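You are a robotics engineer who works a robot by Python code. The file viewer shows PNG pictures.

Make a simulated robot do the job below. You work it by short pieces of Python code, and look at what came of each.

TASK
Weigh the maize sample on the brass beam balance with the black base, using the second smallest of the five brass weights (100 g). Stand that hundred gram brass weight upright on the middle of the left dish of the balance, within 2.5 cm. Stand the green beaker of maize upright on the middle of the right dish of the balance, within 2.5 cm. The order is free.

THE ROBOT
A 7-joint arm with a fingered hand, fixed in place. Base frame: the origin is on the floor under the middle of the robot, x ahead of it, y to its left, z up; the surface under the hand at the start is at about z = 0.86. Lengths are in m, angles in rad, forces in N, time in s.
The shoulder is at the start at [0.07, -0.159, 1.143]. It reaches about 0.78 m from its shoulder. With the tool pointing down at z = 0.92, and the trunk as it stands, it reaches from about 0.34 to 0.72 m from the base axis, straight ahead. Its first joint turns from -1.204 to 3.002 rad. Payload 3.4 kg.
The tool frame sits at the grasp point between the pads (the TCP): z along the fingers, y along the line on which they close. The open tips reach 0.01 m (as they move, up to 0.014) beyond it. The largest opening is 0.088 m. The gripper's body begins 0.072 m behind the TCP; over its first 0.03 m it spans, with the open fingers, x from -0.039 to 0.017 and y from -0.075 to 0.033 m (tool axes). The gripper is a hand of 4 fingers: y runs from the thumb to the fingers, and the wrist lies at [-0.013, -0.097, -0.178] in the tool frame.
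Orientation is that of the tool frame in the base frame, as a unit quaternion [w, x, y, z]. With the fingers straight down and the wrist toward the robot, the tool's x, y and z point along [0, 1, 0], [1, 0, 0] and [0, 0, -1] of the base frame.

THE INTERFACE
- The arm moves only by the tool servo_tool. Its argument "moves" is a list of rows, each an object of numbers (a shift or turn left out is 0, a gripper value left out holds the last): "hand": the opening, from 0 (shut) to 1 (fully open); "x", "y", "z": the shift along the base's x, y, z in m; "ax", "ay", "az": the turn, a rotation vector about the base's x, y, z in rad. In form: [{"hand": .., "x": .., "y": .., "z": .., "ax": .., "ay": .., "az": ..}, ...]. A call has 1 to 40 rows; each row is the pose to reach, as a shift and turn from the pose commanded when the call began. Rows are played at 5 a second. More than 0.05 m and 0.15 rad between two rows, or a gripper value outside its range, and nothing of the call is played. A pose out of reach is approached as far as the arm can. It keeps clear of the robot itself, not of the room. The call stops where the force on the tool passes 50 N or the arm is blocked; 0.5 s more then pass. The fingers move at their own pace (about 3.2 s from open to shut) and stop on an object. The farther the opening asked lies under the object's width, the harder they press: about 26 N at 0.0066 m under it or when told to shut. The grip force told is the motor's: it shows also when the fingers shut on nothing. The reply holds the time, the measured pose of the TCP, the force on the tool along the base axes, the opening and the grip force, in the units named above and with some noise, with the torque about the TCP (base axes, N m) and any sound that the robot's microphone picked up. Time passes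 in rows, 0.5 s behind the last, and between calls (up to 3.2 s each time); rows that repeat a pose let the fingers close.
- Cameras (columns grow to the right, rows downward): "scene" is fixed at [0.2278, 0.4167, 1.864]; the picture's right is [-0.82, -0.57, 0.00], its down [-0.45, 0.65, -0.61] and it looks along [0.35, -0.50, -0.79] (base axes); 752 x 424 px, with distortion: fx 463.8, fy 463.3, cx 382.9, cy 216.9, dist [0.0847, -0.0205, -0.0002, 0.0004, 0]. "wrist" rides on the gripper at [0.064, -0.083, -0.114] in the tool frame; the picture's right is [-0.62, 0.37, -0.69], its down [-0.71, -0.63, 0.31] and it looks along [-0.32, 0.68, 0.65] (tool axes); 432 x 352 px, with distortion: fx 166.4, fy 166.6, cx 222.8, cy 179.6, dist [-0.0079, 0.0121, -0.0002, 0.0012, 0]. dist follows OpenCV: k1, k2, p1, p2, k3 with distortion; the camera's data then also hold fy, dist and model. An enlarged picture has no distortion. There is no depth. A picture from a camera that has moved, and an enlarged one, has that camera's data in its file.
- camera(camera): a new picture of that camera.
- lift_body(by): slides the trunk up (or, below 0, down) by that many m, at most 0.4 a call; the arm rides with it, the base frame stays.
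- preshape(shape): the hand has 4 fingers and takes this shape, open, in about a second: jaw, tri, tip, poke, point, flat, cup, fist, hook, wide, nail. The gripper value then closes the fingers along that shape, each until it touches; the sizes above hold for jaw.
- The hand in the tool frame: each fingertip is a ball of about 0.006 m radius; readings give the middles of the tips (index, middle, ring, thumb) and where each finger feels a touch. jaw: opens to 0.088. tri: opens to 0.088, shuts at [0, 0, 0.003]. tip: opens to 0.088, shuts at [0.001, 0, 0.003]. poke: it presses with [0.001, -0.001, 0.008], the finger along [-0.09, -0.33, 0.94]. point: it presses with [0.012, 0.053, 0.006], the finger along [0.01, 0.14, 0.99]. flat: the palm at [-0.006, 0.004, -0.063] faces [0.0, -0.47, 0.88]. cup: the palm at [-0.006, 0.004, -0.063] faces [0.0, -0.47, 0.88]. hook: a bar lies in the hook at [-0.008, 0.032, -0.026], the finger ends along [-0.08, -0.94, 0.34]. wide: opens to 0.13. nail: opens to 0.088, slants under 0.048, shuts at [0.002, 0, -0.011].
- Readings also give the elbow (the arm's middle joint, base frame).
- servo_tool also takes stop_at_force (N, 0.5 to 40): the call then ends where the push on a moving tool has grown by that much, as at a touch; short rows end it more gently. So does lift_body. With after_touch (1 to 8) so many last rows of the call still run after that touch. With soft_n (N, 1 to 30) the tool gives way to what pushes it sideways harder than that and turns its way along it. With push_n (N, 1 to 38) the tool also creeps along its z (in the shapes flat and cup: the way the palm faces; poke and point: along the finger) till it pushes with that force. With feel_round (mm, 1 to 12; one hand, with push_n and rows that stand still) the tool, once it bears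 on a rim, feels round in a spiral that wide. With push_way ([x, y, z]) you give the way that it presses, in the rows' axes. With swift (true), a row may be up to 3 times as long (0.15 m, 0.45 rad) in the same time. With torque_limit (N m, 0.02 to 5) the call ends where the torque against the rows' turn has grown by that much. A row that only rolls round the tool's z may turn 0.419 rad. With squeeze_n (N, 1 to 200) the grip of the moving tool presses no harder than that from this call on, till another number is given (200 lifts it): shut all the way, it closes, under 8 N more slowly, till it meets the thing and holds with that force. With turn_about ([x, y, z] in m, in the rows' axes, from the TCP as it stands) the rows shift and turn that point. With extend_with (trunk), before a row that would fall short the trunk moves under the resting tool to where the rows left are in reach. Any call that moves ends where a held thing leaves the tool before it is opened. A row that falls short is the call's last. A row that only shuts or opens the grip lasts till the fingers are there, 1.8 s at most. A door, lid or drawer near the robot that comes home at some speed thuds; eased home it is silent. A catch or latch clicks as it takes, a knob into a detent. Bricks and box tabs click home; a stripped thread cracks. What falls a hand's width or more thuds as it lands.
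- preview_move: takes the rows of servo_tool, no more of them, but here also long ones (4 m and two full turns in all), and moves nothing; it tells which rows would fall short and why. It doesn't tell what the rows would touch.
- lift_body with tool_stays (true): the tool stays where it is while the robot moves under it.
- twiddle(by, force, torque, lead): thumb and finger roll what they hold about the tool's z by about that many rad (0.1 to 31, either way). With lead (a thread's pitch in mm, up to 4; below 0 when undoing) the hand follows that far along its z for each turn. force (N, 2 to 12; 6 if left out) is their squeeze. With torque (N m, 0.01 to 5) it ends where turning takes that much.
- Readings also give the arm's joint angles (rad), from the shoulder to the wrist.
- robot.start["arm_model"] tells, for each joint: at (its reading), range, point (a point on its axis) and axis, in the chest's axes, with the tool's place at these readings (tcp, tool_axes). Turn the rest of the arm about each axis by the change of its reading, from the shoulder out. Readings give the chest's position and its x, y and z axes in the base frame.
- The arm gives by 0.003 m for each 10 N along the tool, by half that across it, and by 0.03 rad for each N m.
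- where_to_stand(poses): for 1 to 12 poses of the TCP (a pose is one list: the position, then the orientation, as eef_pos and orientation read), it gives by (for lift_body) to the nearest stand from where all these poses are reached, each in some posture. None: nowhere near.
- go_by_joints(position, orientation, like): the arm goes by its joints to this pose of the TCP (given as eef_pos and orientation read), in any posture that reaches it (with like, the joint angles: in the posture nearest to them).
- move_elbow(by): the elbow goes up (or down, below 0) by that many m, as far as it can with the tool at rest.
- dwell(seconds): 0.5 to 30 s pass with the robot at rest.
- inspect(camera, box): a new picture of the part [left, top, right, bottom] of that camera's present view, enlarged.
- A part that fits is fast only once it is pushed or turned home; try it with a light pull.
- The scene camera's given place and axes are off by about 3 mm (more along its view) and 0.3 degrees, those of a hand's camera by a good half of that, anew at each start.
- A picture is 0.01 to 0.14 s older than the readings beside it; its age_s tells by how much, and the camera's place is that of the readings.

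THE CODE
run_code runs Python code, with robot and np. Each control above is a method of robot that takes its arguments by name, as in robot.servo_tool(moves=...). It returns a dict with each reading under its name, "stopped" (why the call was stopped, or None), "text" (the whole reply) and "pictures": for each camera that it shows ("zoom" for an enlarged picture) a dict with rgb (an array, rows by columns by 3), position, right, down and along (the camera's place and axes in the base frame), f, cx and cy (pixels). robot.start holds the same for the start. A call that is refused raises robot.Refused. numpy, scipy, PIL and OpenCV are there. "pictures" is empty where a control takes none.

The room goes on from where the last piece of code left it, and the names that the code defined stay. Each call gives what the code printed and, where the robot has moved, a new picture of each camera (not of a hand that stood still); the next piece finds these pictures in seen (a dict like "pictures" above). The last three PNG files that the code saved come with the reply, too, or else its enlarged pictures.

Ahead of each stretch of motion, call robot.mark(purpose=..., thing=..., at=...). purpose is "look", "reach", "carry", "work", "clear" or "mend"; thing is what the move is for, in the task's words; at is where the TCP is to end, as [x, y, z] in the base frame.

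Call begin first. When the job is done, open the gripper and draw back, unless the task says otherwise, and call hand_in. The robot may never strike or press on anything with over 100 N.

Request:
begin()

```text
The code runs in /workdir/runs/start0.
time: 0.0
eef_pos: [0.5283, 0.1482, 1.1249]
orientation: [-0.001, 0.706, 0.709, 0.001]
ft_force: [0.9, 0.2, 0.2]
ft_torque: [0.01, -0.01, -0.02]
gripper_width: 0.0876
finger_force: 0.1
shape: jaw
fingertips: [[0.0045, 0.0488, 0.002], [-0.0089, 0.0503, 0.0031], [-0.023, 0.0503, -0.0005], [-0.0001, -0.0505, 0.0007]]
joint angles: [2.381, -0.094, 1.044, 1.283, 1.913, 1.11, -1.89]
elbow: [0.2729, -0.1076, 1.3343]
trunk travel left (down, up): [-0.766, 0.074]
chest position: [0.0014, -0.0003, 1.1426]
chest axes: [[1.0, 0.0, -0.0007], [0.0, 1.0, 0.0003], [0.0007, -0.0003, 1.0]]
at 0 s; pictures: scene, wrist
```

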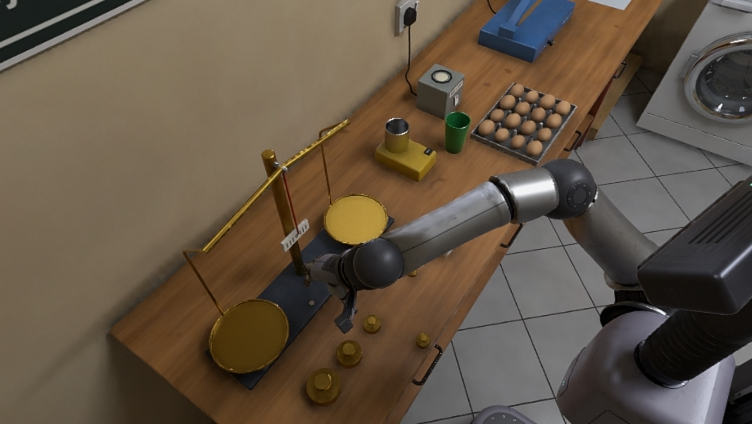

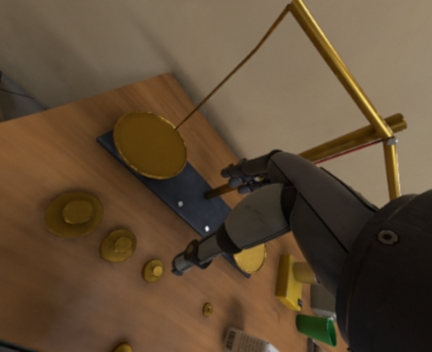

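```python
from PIL import Image
import json
print(robot.start.keys())
print(robot.start['arm_model'])
for k,v in robot.start['pictures'].items():
    print(k,{a:b for a,b in v.items() if a!='rgb'})
def save(p,n): Image.fromarray(p['rgb']).save(n)
r=robot.inspect(camera='scene',box=[280,230,480,420]); z1=r['pictures']['zoom']; save(z1,'z1.png'); print(z1['rgb'].shape,{a:b for a,b in z1.items() if a!='rgb'})
r=robot.inspect(camera='scene',box=[360,60,520,200]); z2=r['pictures']['zoom']; save(z2,'z2.png')
r=robot.inspect(camera='scene',box=[170,100,420,400]); z3=r['pictures']['zoom']; save(z3,'z3.png')
```

```text
dict_keys(['stopped', 'text', 'time', 'eef_pos', 'orientation', 'ft_force', 'ft_torque', 'gripper_width', 'finger_force', 'shape', 'fingertips', 'joint angles', 'elbow', 'trunk travel left (down, up)', 'chest position', 'chest axes', 'pictures', 'arm_model'])
{'at': [2.37993, -0.09407, 1.04301, 1.28299, 1.91288, 1.1109, -1.89002], 'range': [[-1.15192, 2.96706], [-0.40143, 2.56563], [-2.56563, 2.56563], [0.03491, 2.51327], [-2.86234, 2.86234], [-2.00713, 2.00713], [-3.00197, 3.00197]], 'point': [[0.0692, -0.0918, 0.0003], [0.0692, -0.1585, 0.0004], [0.1268, -0.1506, 0.0609], [0.2701, -0.1076, 0.1904], [0.3323, -0.0324, 0.1962], [0.4299, 0.1368, 0.1594], [0.463, 0.1369, 0.1155]], 'axis': [[0.0, -1.0, 0.0003], [0.7242, -0.0002, -0.6896], [0.6865, 0.094, 0.721], [-0.6583, 0.5015, 0.5614], [0.491, 0.8513, -0.1848], [-0.7584, 0.3133, -0.5715], [0.6021, 0.0008, -0.7985]], 'slides': [False, False, False, False, False, False, False], 'tcp': [0.5268, 0.1496, -0.0183], 'tool_axes': [[-0.0009, 1.0, 0.0003], [1.0, 0.0009, 0.0003], [0.0003, 0.0003, -1.0]]}
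scene {'position': array([0.2278, 0.4167, 1.864 ]), 'right': array([-0.8196, -0.573 ,  0.    ]), 'down': array([-0.4545,  0.6501, -0.609 ]), 'along': array([ 0.3489, -0.4991, -0.7932]), 'f': 463.8, 'cx': 382.9, 'cy': 216.9, 'fy': 463.3, 'dist': array([ 0.0847, -0.0205, -0.0002,  0.0004,  0.    ]), 'model': 'radial', 'age_s': 0.026}
wrist {'position': array([0.4454, 0.211 , 1.2385]), 'right': array([ 0.3703, -0.6201,  0.6917]), 'down': array([-0.6298, -0.7149, -0.3038]), 'along': array([ 0.6828, -0.3231, -0.6553]), 'f': 166.4, 'cx': 222.8, 'cy': 179.6, 'fy': 166.6, 'dist': array([-0.0079,  0.0121, -0.0002,  0.0012,  0.    ]), 'model': 'radial', 'age_s': 0.049}
(421, 752, 3) {'position': array([0.2278, 0.4167, 1.864 ]), 'right': array([-0.8196, -0.573 ,  0.    ]), 'down': array([-0.4545,  0.6501, -0.609 ]), 'along': array([ 0.3489, -0.4991, -0.7932]), 'f': 1041.7, 'cx': 382.5, 'cy': -29.5, 'age_s': 0.026}
at 0 s; pictures: z1.png, z2.png, z3.png
```

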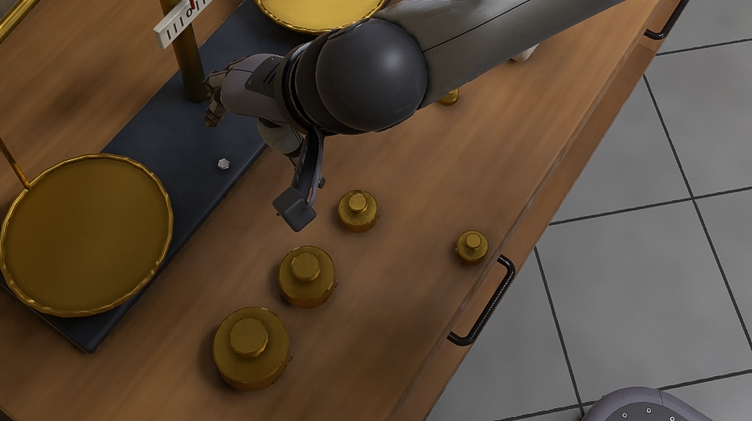

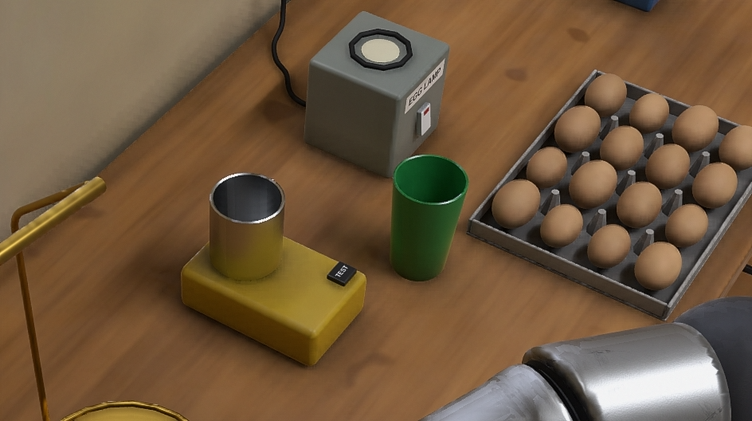

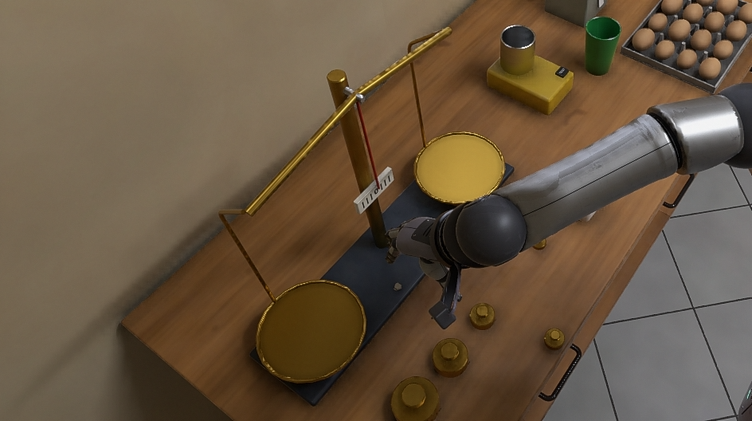

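```python
def zoom(cam,box,n):
    r=robot.inspect(camera=cam,box=box); z=r['pictures']['zoom']; save(z,n); print(n,z['rgb'].shape,z['f'],z['cx'],z['cy']); return z
za=zoom('scene',[345,300,455,365],'za.png')
zb=zoom('scene',[370,235,480,300],'zb.png')
zc=zoom('wrist',[90,220,290,352],'zc.png')
```

```text
za.png (421, 752, 3) 3034.1 264.6 -541.6
zb.png (421, 752, 3) 3003.7 104.4 -117.1
zc.png (349, 432, 3) 358.9 287.1 -35.6
at 0 s; pictures: za.png, zb.png, zc.png
```

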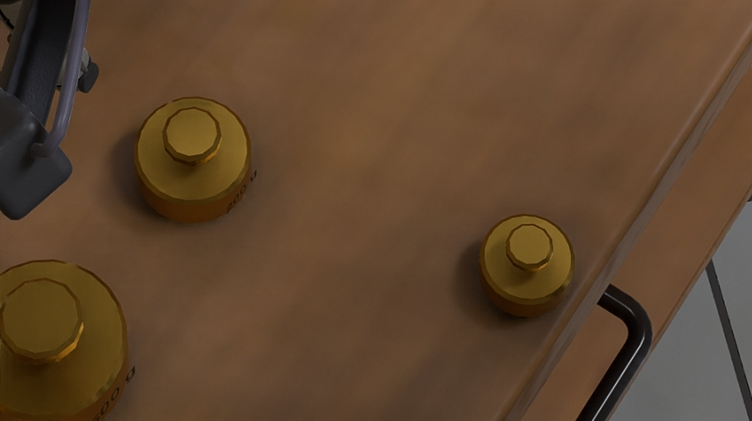

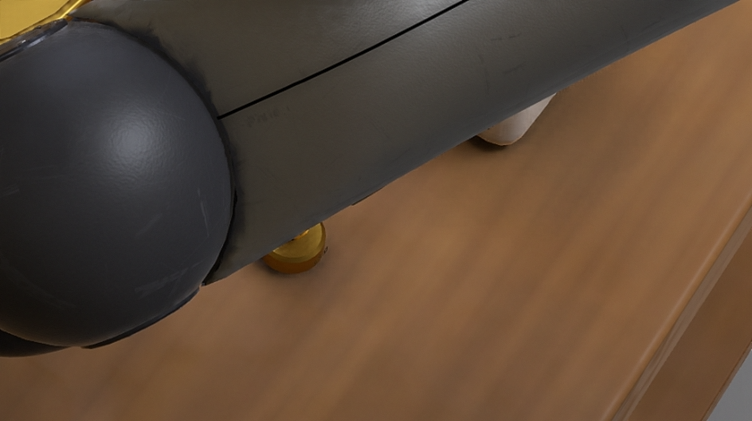

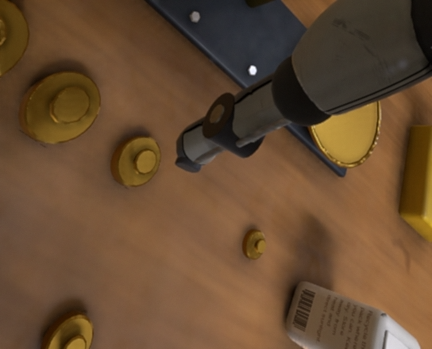

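```python
import cv2
def ray(p,u,v):
    fx=p['f']; fy=p.get('fy',fx)
    if 'dist' in p:
        K=np.array([[fx,0,p['cx']],[0,fy,p['cy']],[0,0,1]])
        x,y=cv2.undistortPoints(np.array([[[u,v]]],float),K,np.array(p['dist'],float))[0,0]
    else: x,y=(u-p['cx'])/fx,(v-p['cy'])/fy
    d=x*np.array(p['right'])+y*np.array(p['down'])+np.array(p['along'])
    return np.array(p['position']),d/np.linalg.norm(d)
def onz(p,u,v,z):
    o,d=ray(p,u,v); return o+d*(z-o[2])/d[2]
def proj(p,X):
    X=np.atleast_2d(X)-np.array(p['position'])
    c=np.stack([X@np.array(p['right']),X@np.array(p['down']),X@np.array(p['along'])],1)
    fx=p['f']; fy=p.get('fy',fx)
    K=np.array([[fx,0,p['cx']],[0,fy,p['cy']],[0,0,1]])
    return cv2.projectPoints(c,np.zeros(3),np.zeros(3),K,np.array(p.get('dist',np.zeros(5)),float))[0][:,0]
def tri(*obs):
    A=np.zeros((3,3));b=np.zeros(3);rs=[]
    for p,u,v in obs:
        o,d=ray(p,u,v);M=np.eye(3)-np.outer(d,d);A+=M;b+=M@o;rs.append((o,M))
    X=np.linalg.solve(A,b)
    return X.round(4),[round(float(np.linalg.norm(M@(X-o))),4) for o,M in rs]
np.set_printoptions(precision=4,suppress=True)
print('200 knob',tri((za,192,133),(zc,146,161)))
print('500 knob',tri((za,39,318),(zc,71,104)))
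print('100 knob',tri((za,529,244),(zc,75,346)))
print('screw',tri((z1,223,163),(zc,195,17)))
zd=zoom('scene',[195,285,305,390],'zd.png')
ze=zoom('scene',[305,180,415,255],'ze.png')
zf=zoom('wrist',[80,80,220,200],'zf.png')
```

```text
200 knob (array([0.5064, 0.0619, 0.8946]), [0.0011, 0.0011])
500 knob (array([0.5037, 0.1493, 0.9159]), [0.0001, 0.0001])
100 knob (array([0.3926, 0.0242, 0.88  ]), [0.0014, 0.0014])
screw (array([0.6638, 0.092 , 0.8521]), [0.0006, 0.0006])
zd.png (421, 752, 3) 1878.5 906.9 -272.4
ze.png (421, 752, 3) 2599.7 503.8 207.0
zf.png (349, 432, 3) 484.3 428.2 289.8
at 0 s; pictures: zd.png, ze.png, zf.png
```

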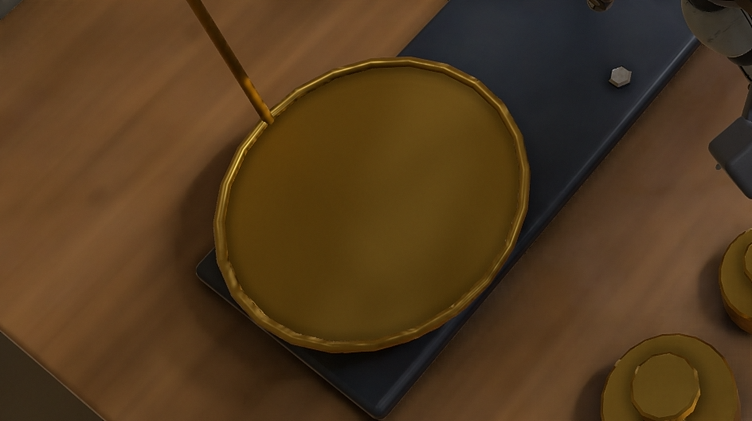

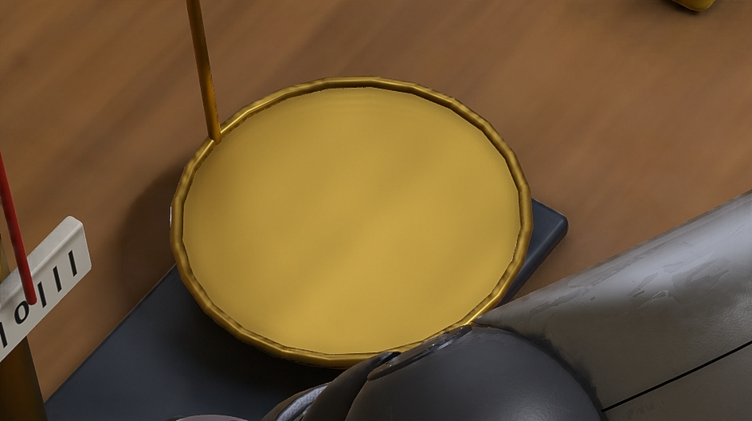

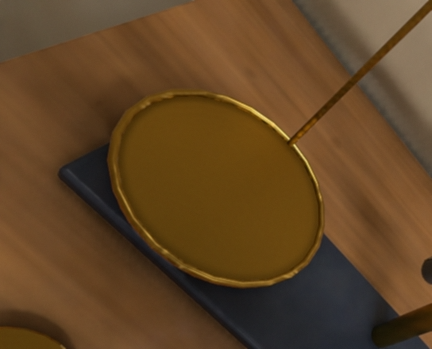

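```python
S=robot.start['pictures']['scene'];W=robot.start['pictures']['wrist']
print('hanger foot L',tri((zd,269,120),(zf,291,143)))
print('base corner top',tri((zd,378,415),(zf,61,171)))
print('table corner',tri((S,110,331),(W,171,72)))
print('table corner',tri((z3,121,324),(W,171,72)))
print('beam end L',tri((z3,247,211),(W,296,3)))
print('post top',tri((z3,337,75),(W,403,121)))
print('pivot',tri((z3,360,97),(W,391,141)))
from scipy.optimize import least_squares
def fitcircle(obs,x0,fixz=None):
    def res(x):
        z=x[2] if fixz is None else fixz
        out=[]
        for p,pts in obs:
            for u,v in pts:
                X=onz(p,u,v,z); out.append(np.hypot(X[0]-x[0],X[1]-x[1])-x[3])
        return out
    r=least_squares(res,x0); return r.x,np.abs(r.fun).max()
Ld=[(zd,[(400,61),(470,80),(519,140),(525,195),(495,275),(420,333),(340,346),(270,323),(226,265),(222,195),(250,136),(320,80)]),
    (zf,[(180,94),(250,111),(305,165),(323,215),(300,268),(255,284),(190,271),(130,215),(111,160),(130,113)])]
print(fitcircle(Ld,[0.7,0.25,0.9,0.08]))
Rd=[(ze,[(350,80),(440,96),(505,150),(526,215),(505,283),(330,360),(250,338),(190,280),(176,220),(200,155),(270,101)])]
for z in (0.88,0.89,0.9): print(z,fitcircle(Rd,[0.7,-0.1,0.9,0.08],z))
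zg=zoom('wrist',[260,240,360,352],'zg.png')
zh=zoom('scene',[420,100,500,160],'zh.png')
zi=zoom('scene',[395,322,455,358],'zi.png')
```

```text
hanger foot L (array([0.7813, 0.2413, 0.9068]), [0.0, 0.0])
base corner top (array([0.6324, 0.3189, 0.8683]), [0.0005, 0.0005])
table corner (array([0.9866, 0.3981, 0.8617]), [0.0025, 0.0025])
table corner (array([0.989 , 0.4008, 0.8585]), [0.0044, 0.0044])
beam end L (array([0.7043, 0.239 , 1.2318]), [0.0009, 0.0009])
post top (array([0.7307, 0.049 , 1.2801]), [0.0001, 0.0001])
pivot (array([0.6962, 0.0485, 1.2609]), [0.0006, 0.0006])
(array([0.7021, 0.2405, 0.904 , 0.0818]), np.float64(0.0020485583058918594))
0.88 (array([ 0.7173, -0.1571, -0.2454,  0.0834]), np.float64(0.0009758284381755078))
0.89 (array([ 0.7123, -0.1513,  2.0394,  0.0826]), np.float64(0.000965913220934117))
0.9 (array([ 0.7074, -0.1454,  0.8341,  0.0817]), np.float64(0.0009559982706858483))
zg.png (349, 432, 3) 523.6 -56.8 -189.3
zh.png (421, 752, 3) 3265.6 -163.3 818.7
zi.png (421, 752, 3) 5472.5 -117.2 -1234.1
at 0 s; pictures: zg.png, zh.png, zi.png
```

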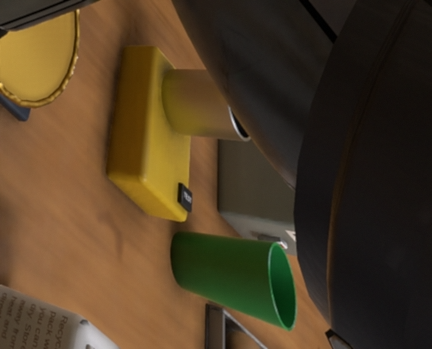

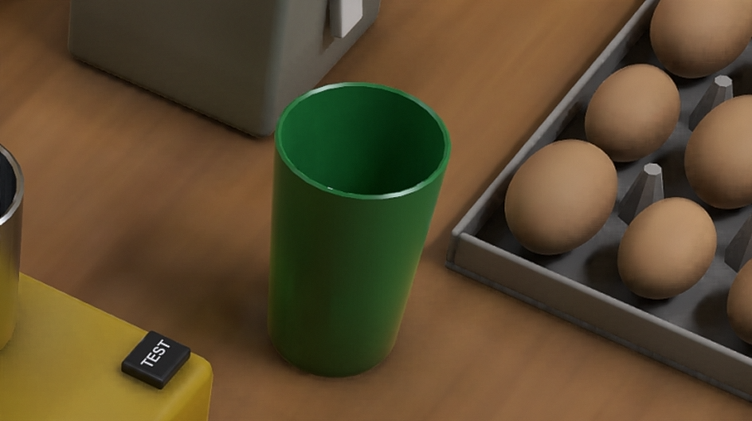

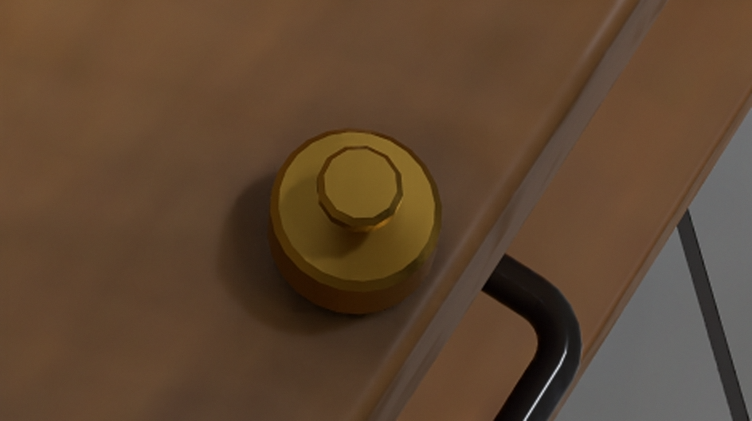

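```python
rim=[(zh,[(360,82),(410,94),(443,122),(451,150),(435,182),(400,197),(360,199),(315,186),(283,160),(274,132),(290,102),(320,87)]),
     (zg,[(274,242),(268,260),(272,295),(282,322),(291,329),(296,310),(293,280),(284,252)])]
print('rim',fitcircle(rim,[0.65,-0.5,0.97,0.03]))
for z in (0.852,0.856,0.86):
    print('bottom',z,fitcircle([(zh,[(268,330),(275,352),(298,370),(330,378),(365,372),(388,355)])],[0.65,-0.5,0.86,0.03],z))
for z in (0.875,0.88,0.885):
    print('100 body',z,fitcircle([(zi,[(355,129),(410,148),(441,205),(425,260),(360,291),(300,270),(271,215),(290,158)])],[0.39,0.02,0.86,0.015],z))
for z in (0.885,0.89,0.895):
    print('100 knob',z,fitcircle([(zi,[(360,145),(392,158),(404,188),(390,217),(360,227),(328,214),(317,185),(330,156)])],[0.39,0.02,0.86,0.015],z))
for z in (0.852,0.856,0.86):
    print('100 bottom',z,fitcircle([(zi,[(275,262),(300,298),(355,315),(400,301),(425,272)])],[0.39,0.02,0.86,0.015],z))
print('200',fitcircle([(za,[(192,97),(235,113),(251,150),(235,186),(192,203),(150,186),(135,150),(150,113)])],[0.5,0.06,0.86,0.015],0.884))
print('50',fitcircle([(zb,[(322,223),(326,238),(318,254),(297,262),(275,256)])],[0.5,-0.08,0.86,0.015],0.872))
print('50 via wrist',onz(zc,260,245,0.88), onz(zc,255,230,0.872),onz(zc,255,260,0.872))
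print('carton',onz(zb,505,144,0.857),onz(zb,556,95,0.9),onz(zc,300,284,0.857),onz(zc,287,330,0.857))
zj=zoom('wrist',[200,290,310,352],'zj.png')
zk=zoom('wrist',[90,315,160,352],'zk.png')
```

```text
rim (array([ 0.6459, -0.5615,  0.9667,  0.036 ]), np.float64(0.0030243879533079984))
bottom 0.852 (array([-85.3774, 255.2166,   0.86  , 269.8444]), np.float64(0.011544562676704118))
bottom 0.856 (array([-188.2771,  561.1386,    0.86  ,  592.6043]), np.float64(0.011499003710582656))
bottom 0.86 (array([-48.9405, 146.8682,   0.86  , 155.525 ]), np.float64(0.011454175962001045))
100 body 0.875 (array([0.3917, 0.0256, 0.853 , 0.0161]), np.float64(0.0002987589202094916))
100 body 0.88 (array([0.3909, 0.0276, 1.8048, 0.0161]), np.float64(0.00029725040188332066))
100 body 0.885 (array([0.3901, 0.0296, 0.8599, 0.016 ]), np.float64(0.00029574747236778623))
100 knob 0.885 (array([0.3919, 0.0252, 0.8618, 0.0082]), np.float64(0.00024782439044076024))
100 knob 0.89 (array([0.3911, 0.0272, 0.8744, 0.0081]), np.float64(0.00024656053679932184))
100 knob 0.895 (array([0.3902, 0.0292, 0.8608, 0.0081]), np.float64(0.0002452903424527836))
100 bottom 0.852 (array([0.3935, 0.022 , 0.8526, 0.0156]), np.float64(0.0002311037303267642))
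100 bottom 0.856 (array([0.3929, 0.0236, 0.86  , 0.0156]), np.float64(0.0002301927708397468))
100 bottom 0.86 (array([0.3922, 0.0252, 0.8545, 0.0155]), np.float64(0.0002292786267127367))
200 (array([0.5063, 0.0617, 0.86  , 0.02  ]), np.float64(0.00034627032027896576))
50 (array([-104.6927,   32.6796,    0.86  ,  110.1848]), np.float64(0.0049124599650696155))
50 via wrist [ 0.507  -0.1058  0.88  ] [ 0.5168 -0.099   0.872 ] [ 0.495  -0.1135  0.872 ]
carton [ 0.4659 -0.201   0.857 ] [ 0.451  -0.2051  0.9   ] [ 0.5027 -0.2048  0.857 ] [ 0.4617 -0.2046  0.857 ]
zj.png (349, 432, 3) 654.4 90.2 -352.6
zk.png (349, 432, 3) 1035.2 821.5 -760.9
at 0 s; pictures: zj.png, zk.png
```

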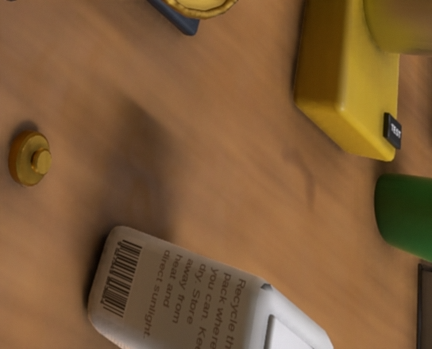

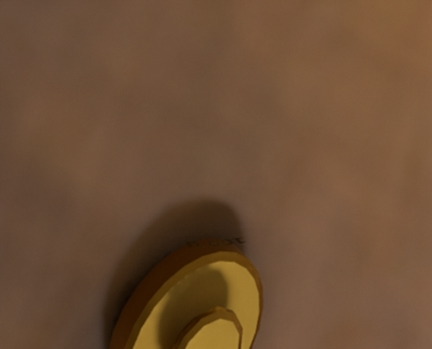

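```python
from scipy.spatial.transform import Rotation as Rot, Slerp
R0=Rot.from_matrix(np.array([[0,1,0],[1,0,0],[0,0,-1]]).T)
def q2R(q): return Rot.from_quat([q[1],q[2],q[3],q[0]])
def R2q(R): q=R.as_quat(); return [float(q[3]),float(q[0]),float(q[1]),float(q[2])]
def yaw(deg): return Rot.from_euler('z',deg,degrees=True)*R0
cmd={'p':np.array(robot.start['eef_pos']),'R':q2R(robot.start['orientation']),'h':1.0}
def row(p,R,h=None):
    d=np.array(p)-cmd['p']; a=(R*cmd['R'].inv()).as_rotvec()
    r=dict(x=float(d[0]),y=float(d[1]),z=float(d[2]),ax=float(a[0]),ay=float(a[1]),az=float(a[2]))
    if h is not None: r['hand']=float(h)
    return r
for y1,y2 in ((0,0),(20,30),(30,30),(40,40)):
    rows=[row([0.392,0.025,0.94],yaw(y1)),row([0.392,0.025,0.872],yaw(y1)),row([0.392,0.025,0.96],yaw(y1)),row([0.702,0.24,0.96],yaw(y2)),row([0.702,0.24,0.885],yaw(y2))]
    print(y1,y2,robot.preview_move(moves=rows)['text'])
print(robot.where_to_stand(poses=[[0.392,0.025,0.872]+R2q(yaw(30)),[0.702,0.24,0.885]+R2q(yaw(35)),[0.646,-0.56,0.945]+R2q(yaw(-20)),[0.705,-0.143,0.96]+R2q(yaw(0))])['text'])
print('cup top',tri((z2,247,197),(zg,238,112)), onz(z2,247,197,0.98),onz(z2,247,255,0.90))
print('test btn',tri((zh,156,356),(zg,186,197)))
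print('yellow corners',[onz(z2,u,v,0.895) for u,v in ((182,270),(312,338),(366,278))])
print('carton top',onz(zj,268,285,0.97),onz(zj,268,285,1.0))
```

```text
0 0 would fall short: row 4, 5 (row 4: joint 2 at its end (1 is at the shoulder); short by 0.094 m and 0.0 rad; no clear posture reaches the last pose from here; with extend_with the robot looks for a place from which the rows are in reach)
fingertips at the last pose, as now bent (base frame): [[0.75, 0.246, 0.883], [0.751, 0.232, 0.882], [0.751, 0.218, 0.885], [0.651, 0.241, 0.884]]
20 30 would fall short: row 4, 5 (row 4: joint 2 at its end (1 is at the shoulder); short by 0.079 m and 0.035 rad; no clear posture reaches the last pose from here; with extend_with the robot looks for a place from which the rows are in reach)
fingertips at the last pose, as now bent (base frame): [[0.741, 0.27, 0.883], [0.749, 0.258, 0.882], [0.756, 0.246, 0.885], [0.658, 0.216, 0.884]]
30 30 would fall short: row 4, 5 (row 4: joint 2 at its end (1 is at the shoulder); short by 0.079 m and 0.0 rad; no clear posture reaches the last pose from here; with extend_with the robot looks for a place from which the rows are in reach)
fingertips at the last pose, as now bent (base frame): [[0.741, 0.27, 0.883], [0.749, 0.258, 0.882], [0.756, 0.246, 0.885], [0.658, 0.216, 0.884]]
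40 40 would fall short: row 4, 5 (row 4: joint 7 at its end (1 is at the shoulder); short by 0.093 m and 0.0 rad; no clear posture reaches the last pose from here; with extend_with the robot looks for a place from which the rows are in reach)
fingertips at the last pose, as now bent (base frame): [[0.736, 0.276, 0.883], [0.745, 0.266, 0.882], [0.754, 0.255, 0.885], [0.663, 0.209, 0.884]]
by: None
cup top (array([ 0.7638, -0.4288,  0.9787]), [0.0057, 0.0057]) [ 0.7689 -0.4268  0.98  ] [ 0.7709 -0.4331  0.9   ]
test btn (array([ 0.675 , -0.455 ,  0.9118]), [0.0014, 0.0014])
yellow corners [array([ 0.814 , -0.3837,  0.895 ]), array([ 0.6616, -0.38  ,  0.895 ]), array([ 0.661 , -0.4772,  0.895 ])]
carton top [ 0.5051 -0.2069  0.97  ] [ 0.4984 -0.1602  1.    ]
at 0 s; pictures: scene, wrist
```

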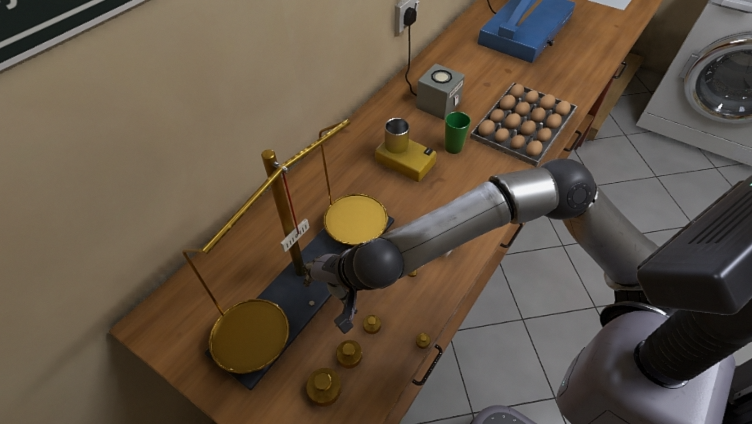

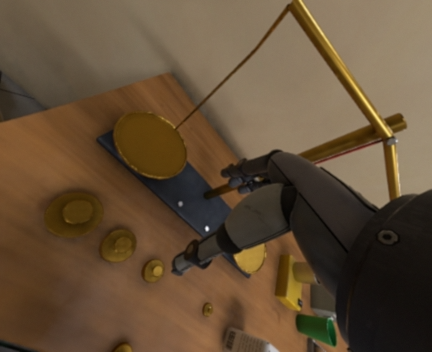

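```python
from scipy.interpolate import CubicSpline, PchipInterpolator
def ori(yw,th=0,ph=0):
    # yw: azimuth of tool y; th>0: index side up; ph>0: fingers higher than thumb
    return Rot.from_euler('z',yw,degrees=True)*Rot.from_euler('y',-ph,degrees=True)*Rot.from_euler('x',th,degrees=True)*R0
print(ori(-89,45).as_matrix().T, ori(-89,45).apply([-0.013,-0.097,-0.178]))
AM=robot.start['arm_model']
def fk(q,chest=np.array([0.0014,-0.0003,1.1426])):
    R=np.eye(3);t=np.zeros(3);pts=[]
    for i in range(7):
        p=np.array(AM['point'][i]);a=np.array(AM['axis'][i]);a=a/np.linalg.norm(a)
        pts.append(R@p+t+chest)
        Ri=Rot.from_rotvec(a*(q[i]-AM['at'][i])).as_matrix()
        t=t+R@(p-Ri@p);R=R@Ri
    return R@np.array(AM['tcp'])+t+chest,Rot.from_matrix(R@np.array(AM['tool_axes']).T),np.array(pts)
def plan(pts,R1=None,h1=None,vmax=0.04,wmax=0.12,rspan=(0,1),hspan=(0,1),nmin=3):
    P=np.vstack([cmd['p']]+[np.array(p,float) for p in pts]); R1=cmd['R'] if R1 is None else R1
    d=np.r_[0,np.cumsum(np.linalg.norm(np.diff(P,axis=0),axis=1))]; L=d[-1]
    sp=PchipInterpolator(d/L,P,axis=0)
    rv=(R1*cmd['R'].inv()).as_rotvec()
    for n in range(nmin,41):
        t=np.linspace(0,1,2001); a=min(0.5,4.0/n)
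        v=np.minimum(1,np.minimum(t,1-t)/a); v=np.sin(v*np.pi/2); s=np.cumsum(v); s/=s[-1]
        s=np.interp(np.arange(n+1)/n,t,s); s[0]=0
        X=sp(s); fr=np.clip((s-rspan[0])/(rspan[1]-rspan[0]),0,1)
        if np.linalg.norm(np.diff(X,axis=0),axis=1).max()<=vmax and np.diff(fr).max()*np.linalg.norm(rv)<=wmax: break
    fh=np.clip((s-hspan[0])/(hspan[1]-hspan[0]),0,1)
    out=[(X[i],Rot.from_rotvec(rv*fr[i])*cmd['R'],None if h1 is None else cmd['h']+(h1-cmd['h'])*fh[i]) for i in range(1,n+1)]
    return out
def rows_of(pl): return [row(*w) for w in pl]
def run(pl,**kw):
    global last
    r=robot.servo_tool(moves=rows_of(pl),**kw); last=r
    if r['stopped'] or np.linalg.norm(np.array(r['eef_pos'])-pl[-1][0])>0.004:
        cmd['p']=np.array(r['eef_pos']);cmd['R']=q2R(r['orientation'])
    else: cmd['p']=np.array(pl[-1][0]);cmd['R']=pl[-1][1]
    if pl[-1][2] is not None: cmd['h']=pl[-1][2]
    print(r['text']); return r
Rb=ori(-85,45); gb=np.array([0.646,-0.561,0.94]); pre=gb-0.10*Rb.apply([0,0,1])
pl=plan([[0.555,-0.30,1.11],pre],Rb)
print(len(pl),pre)
print(robot.preview_move(moves=rows_of(pl)+[row(gb,Rb),row(gb+[0,0,0.09],Rb),row([0.61,-0.4,1.04],ori(-78,45)),row([0.703,-0.14,1.02],ori(-65,45)),row([0.703,-0.14,0.95],ori(-65,45))])['text'])
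def ony(p,u,v,y):
    o,d=ray(p,u,v); return o+d*(y-o[1])/d[1]
print('carton ridge',ony(zj,325,333,-0.225),ony(zj,325,333,-0.24))
```

```text
[[ 0.707   0.0123  0.7071]
 [ 0.0175 -0.9998 -0.    ]
 [ 0.707   0.0123 -0.7071]] [-0.1367  0.0946  0.1167]
22 [ 0.5756 -0.5672  1.0107]
every row is in reach
fingertips at the last pose, as now bent (base frame): [[0.727, -0.181, 0.952], [0.719, -0.186, 0.941], [0.709, -0.191, 0.933], [0.682, -0.093, 0.949]]
carton ridge [ 0.4979 -0.225   0.9942] [ 0.4997 -0.24    0.9858]
at 0 s; pictures: scene, wrist
```

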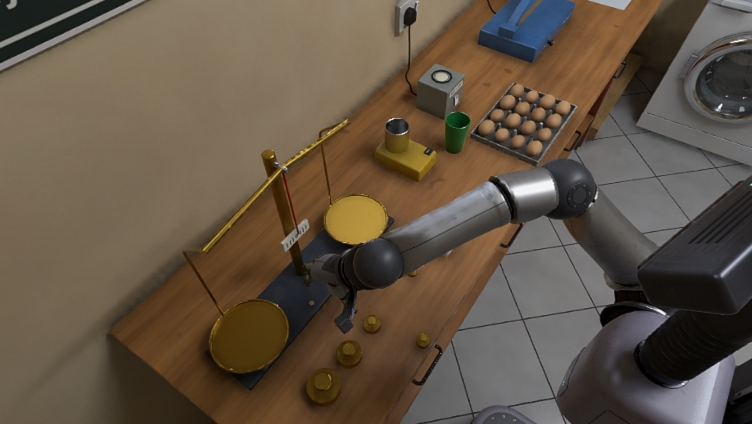

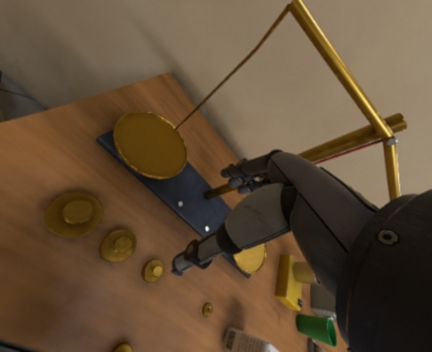

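```python
for z in (0.852,0.856,0.86):
    print('bottom',z,fitcircle([(zh,[(268,330),(275,352),(298,370),(330,378),(365,372),(388,355)])],[0.646,-0.56,0.86,0.03],z))
for z in (0.96,0.97,0.98): print('rim',z,fitcircle(rim[:1],[0.646,-0.56,0.86,0.03],z))
robot.mark(purpose='reach',thing='green beaker of maize',at=[0.646,-0.561,0.94])
r=robot.preshape(shape='tri'); print(r['fingertips'],r['gripper_width'])
pl=plan([[0.555,-0.30,1.11],pre],Rb,h1=1.0)
r=run(pl)
```

```text
bottom 0.852 (array([ 0.6491, -0.5655, -0.353 ,  0.0274]), np.float64(0.0003449285893122461))
bottom 0.856 (array([ 0.6474, -0.5616,  0.8576,  0.0273]), np.float64(0.0003435649522655765))
bottom 0.86 (array([ 0.6458, -0.5577,  0.8316,  0.0271]), np.float64(0.0003422013279715218))
rim 0.96 (array([ 0.6499, -0.5686,  0.86  ,  0.0367]), np.float64(0.0007561725115458814))
rim 0.97 (array([ 0.6453, -0.5577,  0.86  ,  0.0363]), np.float64(0.0007478073766605184))
rim 0.98 (array([ 0.6406, -0.5468,  0.8695,  0.0359]), np.float64(0.0007394441530731988))
[[0.0071, 0.0497, 0.0022], [-0.0067, 0.0495, 0.0033], [-0.0207, -0.0061, -0.0444], [-0.0001, -0.0505, 0.0007]] 0.0867
time: 6.5
eef_pos: [0.5747, -0.5671, 1.0119]
orientation: [-0.019, 0.923, 0.04, 0.382]
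ft_force: [-0.3, -0.8, -0.8]
ft_torque: [0.02, -0.02, 0.0]
gripper_width: 0.0867
finger_force: 0.0
shape: tri
fingertips: [[0.0071, 0.0497, 0.0022], [-0.0067, 0.0495, 0.0033], [-0.0207, -0.0059, -0.0475], [-0.0001, -0.0505, 0.0007]]
joint angles: [2.515, 1.162, 0.185, 1.337, 1.026, 0.56, -0.833]
elbow: [0.1612, -0.4124, 1.2205]
joints allow a turn about the tool's z of: [1.222, -0.873]
trunk travel left (down, up): [-0.766, 0.074]
chest position: [0.0, -0.0006, 1.1426]
chest axes: [[1.0, 0.0, -0.0004], [0.0, 1.0, 0.002], [0.0004, -0.002, 1.0]]
at 7 s; pictures: scene, wrist
```

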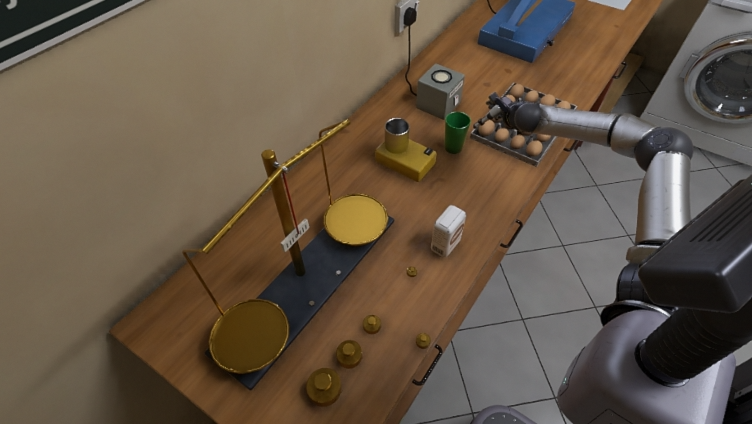

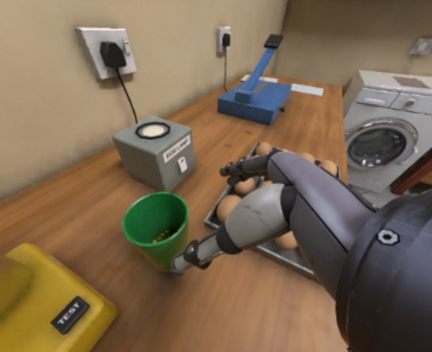

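```python
S2=seen['scene'];W2=seen['wrist']
w1=zoom('wrist',[105,175,225,285],'w1.png')
s1=zoom('scene',[470,80,560,140],'s1.png')
s2=zoom('scene',[390,195,490,285],'s2.png')
```

```text
w1.png (349, 432, 3) 528.2 400.0 14.6
s1.png (421, 752, 3) 3265.6 -542.4 955.1
s2.png (421, 752, 3) 2169.2 110.0 102.3
at 7 s; pictures: w1.png, s1.png, s2.png
```

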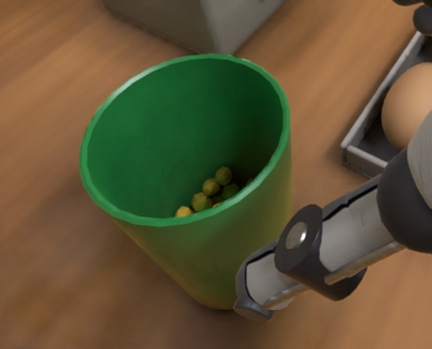

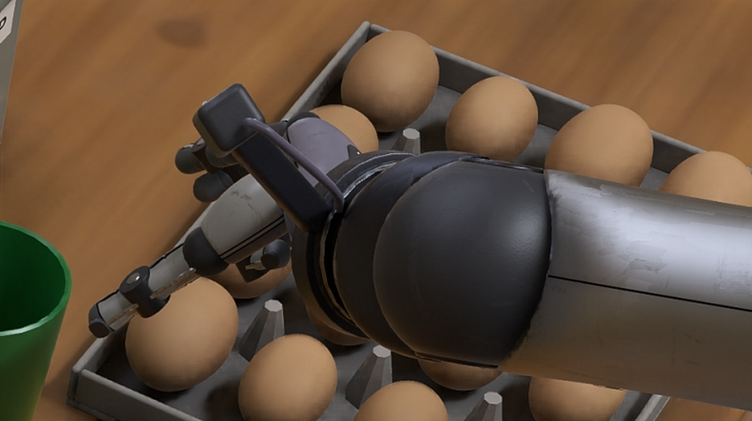

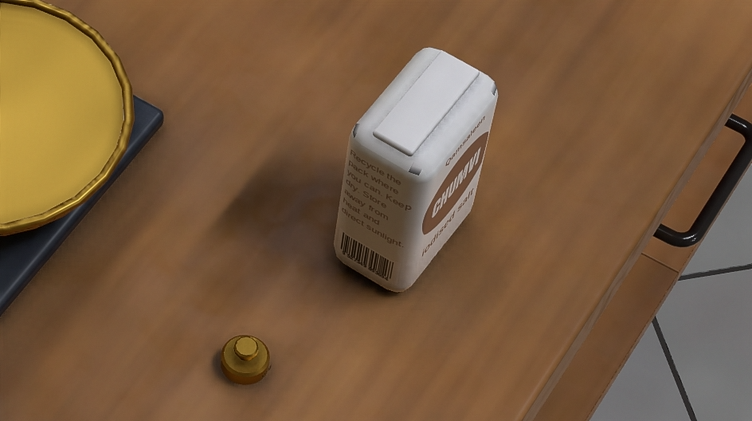

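```python
rimw=(w1,[(215,53),(255,63),(283,92),(290,125),(279,163),(245,198),(200,220),(155,226),(110,215),(85,185),(81,150),(96,112),(130,79),(172,60)])
c,e=fitcircle([rim[0],rimw],[0.646,-0.56,0.966,0.036]);print(c,e)
print('test btn',tri((zh,156,356),(W2,70,314)))
print('lamp corner',tri((zh,262,137),(w1,222,58)))
print('tray corner top',tri((zh,453,232),(w1,342,146)),'bottom',tri((zh,448,266),(w1,344,166)))
print('salt corner',tri((s2,356,128),(zj,267,286)))
print('50 knob',tri((s2,246,346),(zj,44,161)))
print('base corner R',tri((s2,161,113),(zj,195,33)))
print('screws',tri((S2,311,302),(zc,195,17)),tri((S2,338,272),(zc,253,70)))
# fingertips in scene/wrist as calibration check
P=np.array(last['eef_pos']);R=q2R(last['orientation']);T=P+R.apply(last['fingertips'])
print(proj(s1,T),proj(w1,T))
Rb=ori(-85,45)
for d in (0.015,0.02,0.025):
    g=np.array([c[0],c[1],c[2]-d])-Rb.apply([0,0,0.005])
    t=g+Rb.apply([-0.0207,-0.006,-0.046]);print(d,g,'ring tip r,z',np.hypot(*(t-c[:3])[:2]),t[2])
```

```text
[ 0.6419 -0.5535  0.9733  0.0359] 0.002409299428312771
test btn (array([ 0.6719, -0.4481,  0.9186]), [0.0014, 0.0014])
lamp corner (array([ 0.7346, -0.6506,  0.8615]), [0.0005, 0.0005])
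tray corner top (array([ 0.6204, -0.6175,  0.887 ]), [0.0015, 0.0015]) bottom (array([ 0.6191, -0.6166,  0.8684]), [0.0015, 0.0015])
salt corner (array([ 0.5052, -0.202 ,  0.9733]), [0.0014, 0.0014])
50 knob (array([ 0.5087, -0.1116,  0.8776]), [0.0012, 0.0012])
base corner R (array([ 0.6358, -0.2197,  0.8692]), [0.001, 0.001])
screws (array([0.6739, 0.086 , 0.8347]), [0.0013, 0.0013]) (array([ 0.6584, -0.0064,  0.8664]), [0.0009, 0.0009])
[[199.588  166.8786]
 [215.4751 195.2537]
 [285.7471 260.9163]
 [114.682  324.7501]] [[411.6834  -9.8515]
 [432.7949  19.4347]
 [550.3586 148.2162]
 [277.6379 279.8102]]
0.015 [ 0.6384 -0.5538  0.9619] ring tip r,z 0.051053354444149934 0.9797595771004722
0.02 [ 0.6384 -0.5538  0.9569] ring tip r,z 0.051053354444149934 0.9747595771004722
0.025 [ 0.6384 -0.5538  0.9519] ring tip r,z 0.051053354444149934 0.9697595771004722
at 7 s; pictures: none, as the robot has not moved
```

```python
da=ray(s1,165-10.5,229-5.5)[1];db=ray(s1,165,229)[1]
Rc=Rot.from_rotvec(np.cross(da,db))
def cs(p):
    q=dict(p)
    for k in ('right','down','along'): q[k]=Rc.apply(p[k])
    return q
c,e=fitcircle([(cs(zh),rim[0][1]),rimw],[0.646,-0.56,0.966,0.036]);print(c,e)
print('test btn',tri((cs(zh),156,356),(W2,70,314)),tri((zg,186,197),(W2,70,314)))
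print('lamp corner',tri((cs(zh),262,137),(w1,222,58)))
for z in (0.856,0.86,0.864):
    print('bottom',z,fitcircle([(cs(zh),[(268,330),(275,352),(298,370),(330,378),(365,372),(388,355)])],[0.646,-0.56,0.86,0.03],z))
print('wrist only',fitcircle([rim[1],rimw],[0.646,-0.56,0.966,0.036]))
for z in (0.966,0.97,0.974): print(z,fitcircle([rimw],[0.646,-0.56,0.966,0.036],z))
```

```text
[ 0.6389 -0.5525  0.9744  0.0357] 0.0018829764309205646
test btn (array([ 0.6688, -0.4482,  0.9195]), [0.0008, 0.0008]) (array([ 0.6715, -0.4476,  0.9155]), [0.0006, 0.0006])
lamp corner (array([ 0.7277, -0.6454,  0.8678]), [0.0015, 0.0015])
bottom 0.856 (array([ 0.6421, -0.5613, -5.2051,  0.0272]), np.float64(0.00035452832105027296))
bottom 0.86 (array([ 0.6405, -0.5574,  0.8458,  0.0271]), np.float64(0.0003531242307873196))
bottom 0.864 (array([ 0.6388, -0.5535,  0.8107,  0.027 ]), np.float64(0.00035171725351619554))
wrist only (array([ 0.6429, -0.5544,  0.9693,  0.0359]), np.float64(0.0022899707075353173))
0.966 (array([ 0.6452, -0.5558, -0.3245,  0.0372]), np.float64(0.0006116694857649582))
0.97 (array([ 0.6425, -0.5543,  0.966 ,  0.0363]), np.float64(0.0005974261933593614))
0.974 (array([ 0.6399, -0.5527,  0.9647,  0.0355]), np.float64(0.0005831776806247968))
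at 7 s; pictures: none, as the robot has not moved
```

```python
X,e=tri((cs(s1),128,284),(w1,297,236));print(R.inv().apply(X-P),e)
def ontool(p,u,v,xt):
    o,d=ray(p,u,v);o=R.inv().apply(o-P);d=R.inv().apply(d);return o+d*(xt-o[0])/d[0]
for uv in ((103,321),(143,291),(207,250)): print(ontool(cs(s1),*uv,0))
for uv in ((277,255),(252,266)): print('ring',ontool(cs(s1),*uv,-0.021))
print([ontool(w1,u,v,0) for u,v in ((265,288),(320,255),(345,300),(300,205))])
print('cam body',[ontool(cs(s1),u,v,0.07) for u,v in ((193,118),(238,84),(265,120),(220,155))])
```

```text
[ 0.0084 -0.0459 -0.0142] [0.0006, 0.0006]
[-0.     -0.0519  0.0005]
[-0.     -0.0391 -0.013 ]
[-0.     -0.0252 -0.0375]
ring [-0.021  -0.0056 -0.0481]
ring [-0.021  -0.0066 -0.0366]
[array([ 0.    , -0.0525,  0.0038]), array([ 0.    , -0.0447, -0.0108]), array([ 0.    , -0.0537, -0.0258]), array([ 0.    , -0.0308,  0.009 ])]
cam body [array([ 0.07  , -0.077 , -0.1026]), array([ 0.07  , -0.0642, -0.1164]), array([ 0.07  , -0.1067, -0.1473]), array([ 0.07  , -0.12  , -0.1345])]
at 7 s; pictures: none, as the robot has not moved
```

```python
bc=np.array([0.641,-0.5535]); f=np.array([np.cos(np.radians(5)),np.sin(np.radians(5)),0])
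gb=np.array([bc[0],bc[1],0.9585])-0.007*f-0.001*Rb.apply([0,1,0])
robot.mark(purpose='reach',thing='green beaker of maize',at=gb.tolist())
pl=plan([gb-0.045*Rb.apply([0,0,1]),gb],Rb,vmax=0.018)
r=run(pl)
w2=zoom('wrist',[140,130,300,300],'w2.png')
s3=zoom('scene',[420,90,510,160],'s3.png')
```

```text
time: 8.5
eef_pos: [0.6331, -0.5515, 0.9575]
orientation: [-0.019, 0.923, 0.04, 0.382]
ft_force: [-0.3, -0.4, -0.3]
ft_torque: [0.01, 0.02, 0.01]
gripper_width: 0.0867
finger_force: 0.0
shape: tri
fingertips: [[0.0071, 0.0497, 0.0022], [-0.0067, 0.0495, 0.0033], [-0.0207, -0.0059, -0.0475], [-0.0001, -0.0505, 0.0007]]
joint angles: [2.04, 0.925, 0.347, 1.038, 1.126, 0.407, -0.672]
elbow: [0.2381, -0.3748, 1.1997]
joints allow a turn about the tool's z of: [0.698, -0.698]
trunk travel left (down, up): [-0.766, 0.074]
chest position: [0.0003, -0.0005, 1.1426]
chest axes: [[1.0, 0.0, -0.0006], [0.0, 1.0, 0.0019], [0.0006, -0.0019, 1.0]]
w2.png (349, 432, 3) 341.9 222.0 101.9
s3.png (421, 752, 3) 2803.4 -116.8 762.4
at 9 s; pictures: scene, wrist, w2.png, s3.png
```

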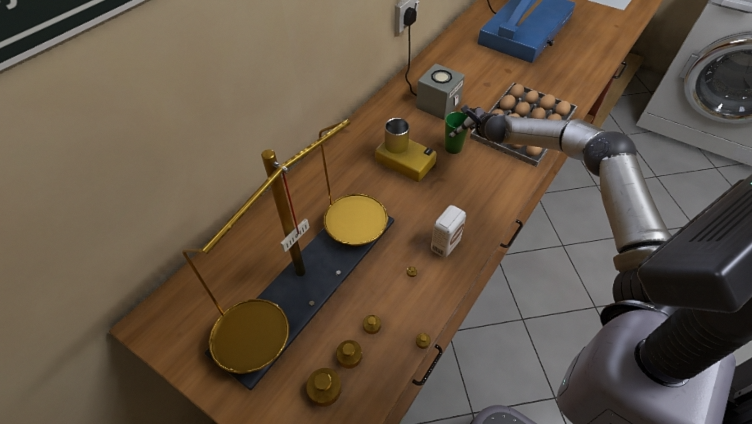

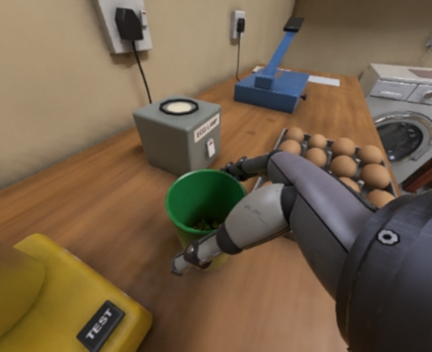

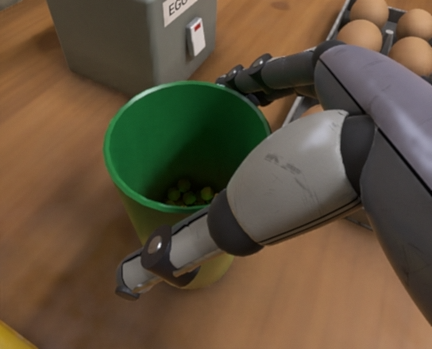

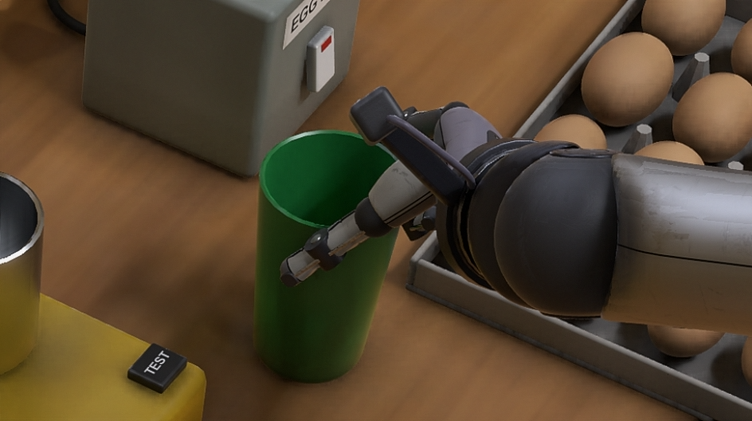

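```python
rimw2=(w2,[(190,81),(230,89),(258,108),(269,128),(190,210),(150,207),(118,186),(104,150),(115,115),(148,89)])
c2,e=fitcircle([rimw,rimw2],[0.641,-0.555,0.972,0.036]);print(c2,e)
for z in (0.968,0.972,0.976):print(z,fitcircle([rimw2],[0.641,-0.555,0.972,0.036],z))
P=np.array(last['eef_pos']);R=q2R(last['orientation']);T=P+R.apply(last['fingertips']);print(T,np.hypot(*(T[:,:2]-c2[:2]).T))
print(tri((w2,157,244),(cs(s3),315,239)),P+R.apply([0.0084,-0.0459,-0.0142]))
```

```text
[ 0.6422 -0.5541  0.9713  0.036 ] 0.0017547424879467283
0.968 (array([ 0.6447, -0.557 ,  0.972 ,  0.0369]), np.float64(0.000570253215927477))
0.972 (array([ 0.6429, -0.5541,  0.9726,  0.0356]), np.float64(0.0005507841868989394))
0.976 (array([ 0.6411, -0.5512,  0.982 ,  0.0343]), np.float64(0.0005313292541048661))
[[ 0.644  -0.6004  0.9607]
 [ 0.6351 -0.601   0.9502]
 [ 0.5846 -0.55    0.9765]
 [ 0.6291 -0.5012  0.9572]] [0.0464 0.0474 0.0577 0.0545]
(array([ 0.6249, -0.5065,  0.9786]), [0.0012, 0.0012]) [ 0.625  -0.5062  0.9737]
at 9 s; pictures: none, as the robot has not moved
```

```python
g2=cmd['p']+np.array([0.0015,-0.002,0])
pl=[(cmd['p']+(g2-cmd['p'])*min(1,(i+1)/2),cmd['R'],h) for i,h in enumerate([0.94,0.88,0.82,0.76,0.7,0.6,0.6,0.6,0.6])]
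r=run(pl,squeeze_n=9)
w3=zoom('wrist',[140,130,300,300],'w3.png')
s4=zoom('scene',[420,90,510,160],'s4.png')
```

```text
time: 10.8
eef_pos: [0.635, -0.5542, 0.9563]
orientation: [-0.019, 0.923, 0.04, 0.382]
ft_force: [-0.5, 0.4, 0.0]
mean force: [-0.18, 0.22, -0.11]
ft_torque: [0.0, -0.02, -0.03]
gripper_width: 0.064
finger_force: 8.9
shape: tri
fingertips: [[0.0081, 0.0381, 0.0027], [-0.0075, 0.0369, 0.0033], [-0.0208, -0.0041, -0.0557], [0.0, -0.037, 0.0025]]
touch: [[0.008, 0.0333, 0.0036], [-0.0066, 0.0314, 0.0038], -, [-0.0005, -0.0327, -0.0028]]
joint angles: [2.028, 0.918, 0.349, 1.019, 1.148, 0.4, -0.688]
elbow: [0.2403, -0.3755, 1.1977]
joints allow a turn about the tool's z of: [0.698, -0.698]
trunk travel left (down, up): [-0.766, 0.074]
chest position: [0.0005, -0.0006, 1.1426]
chest axes: [[1.0, 0.0, -0.0008], [0.0, 1.0, 0.002], [0.0008, -0.002, 1.0]]
w3.png (349, 432, 3) 341.9 222.0 101.9
s4.png (421, 752, 3) 2803.4 -116.8 762.4
at 11 s; pictures: scene, wrist, w3.png, s4.png
```

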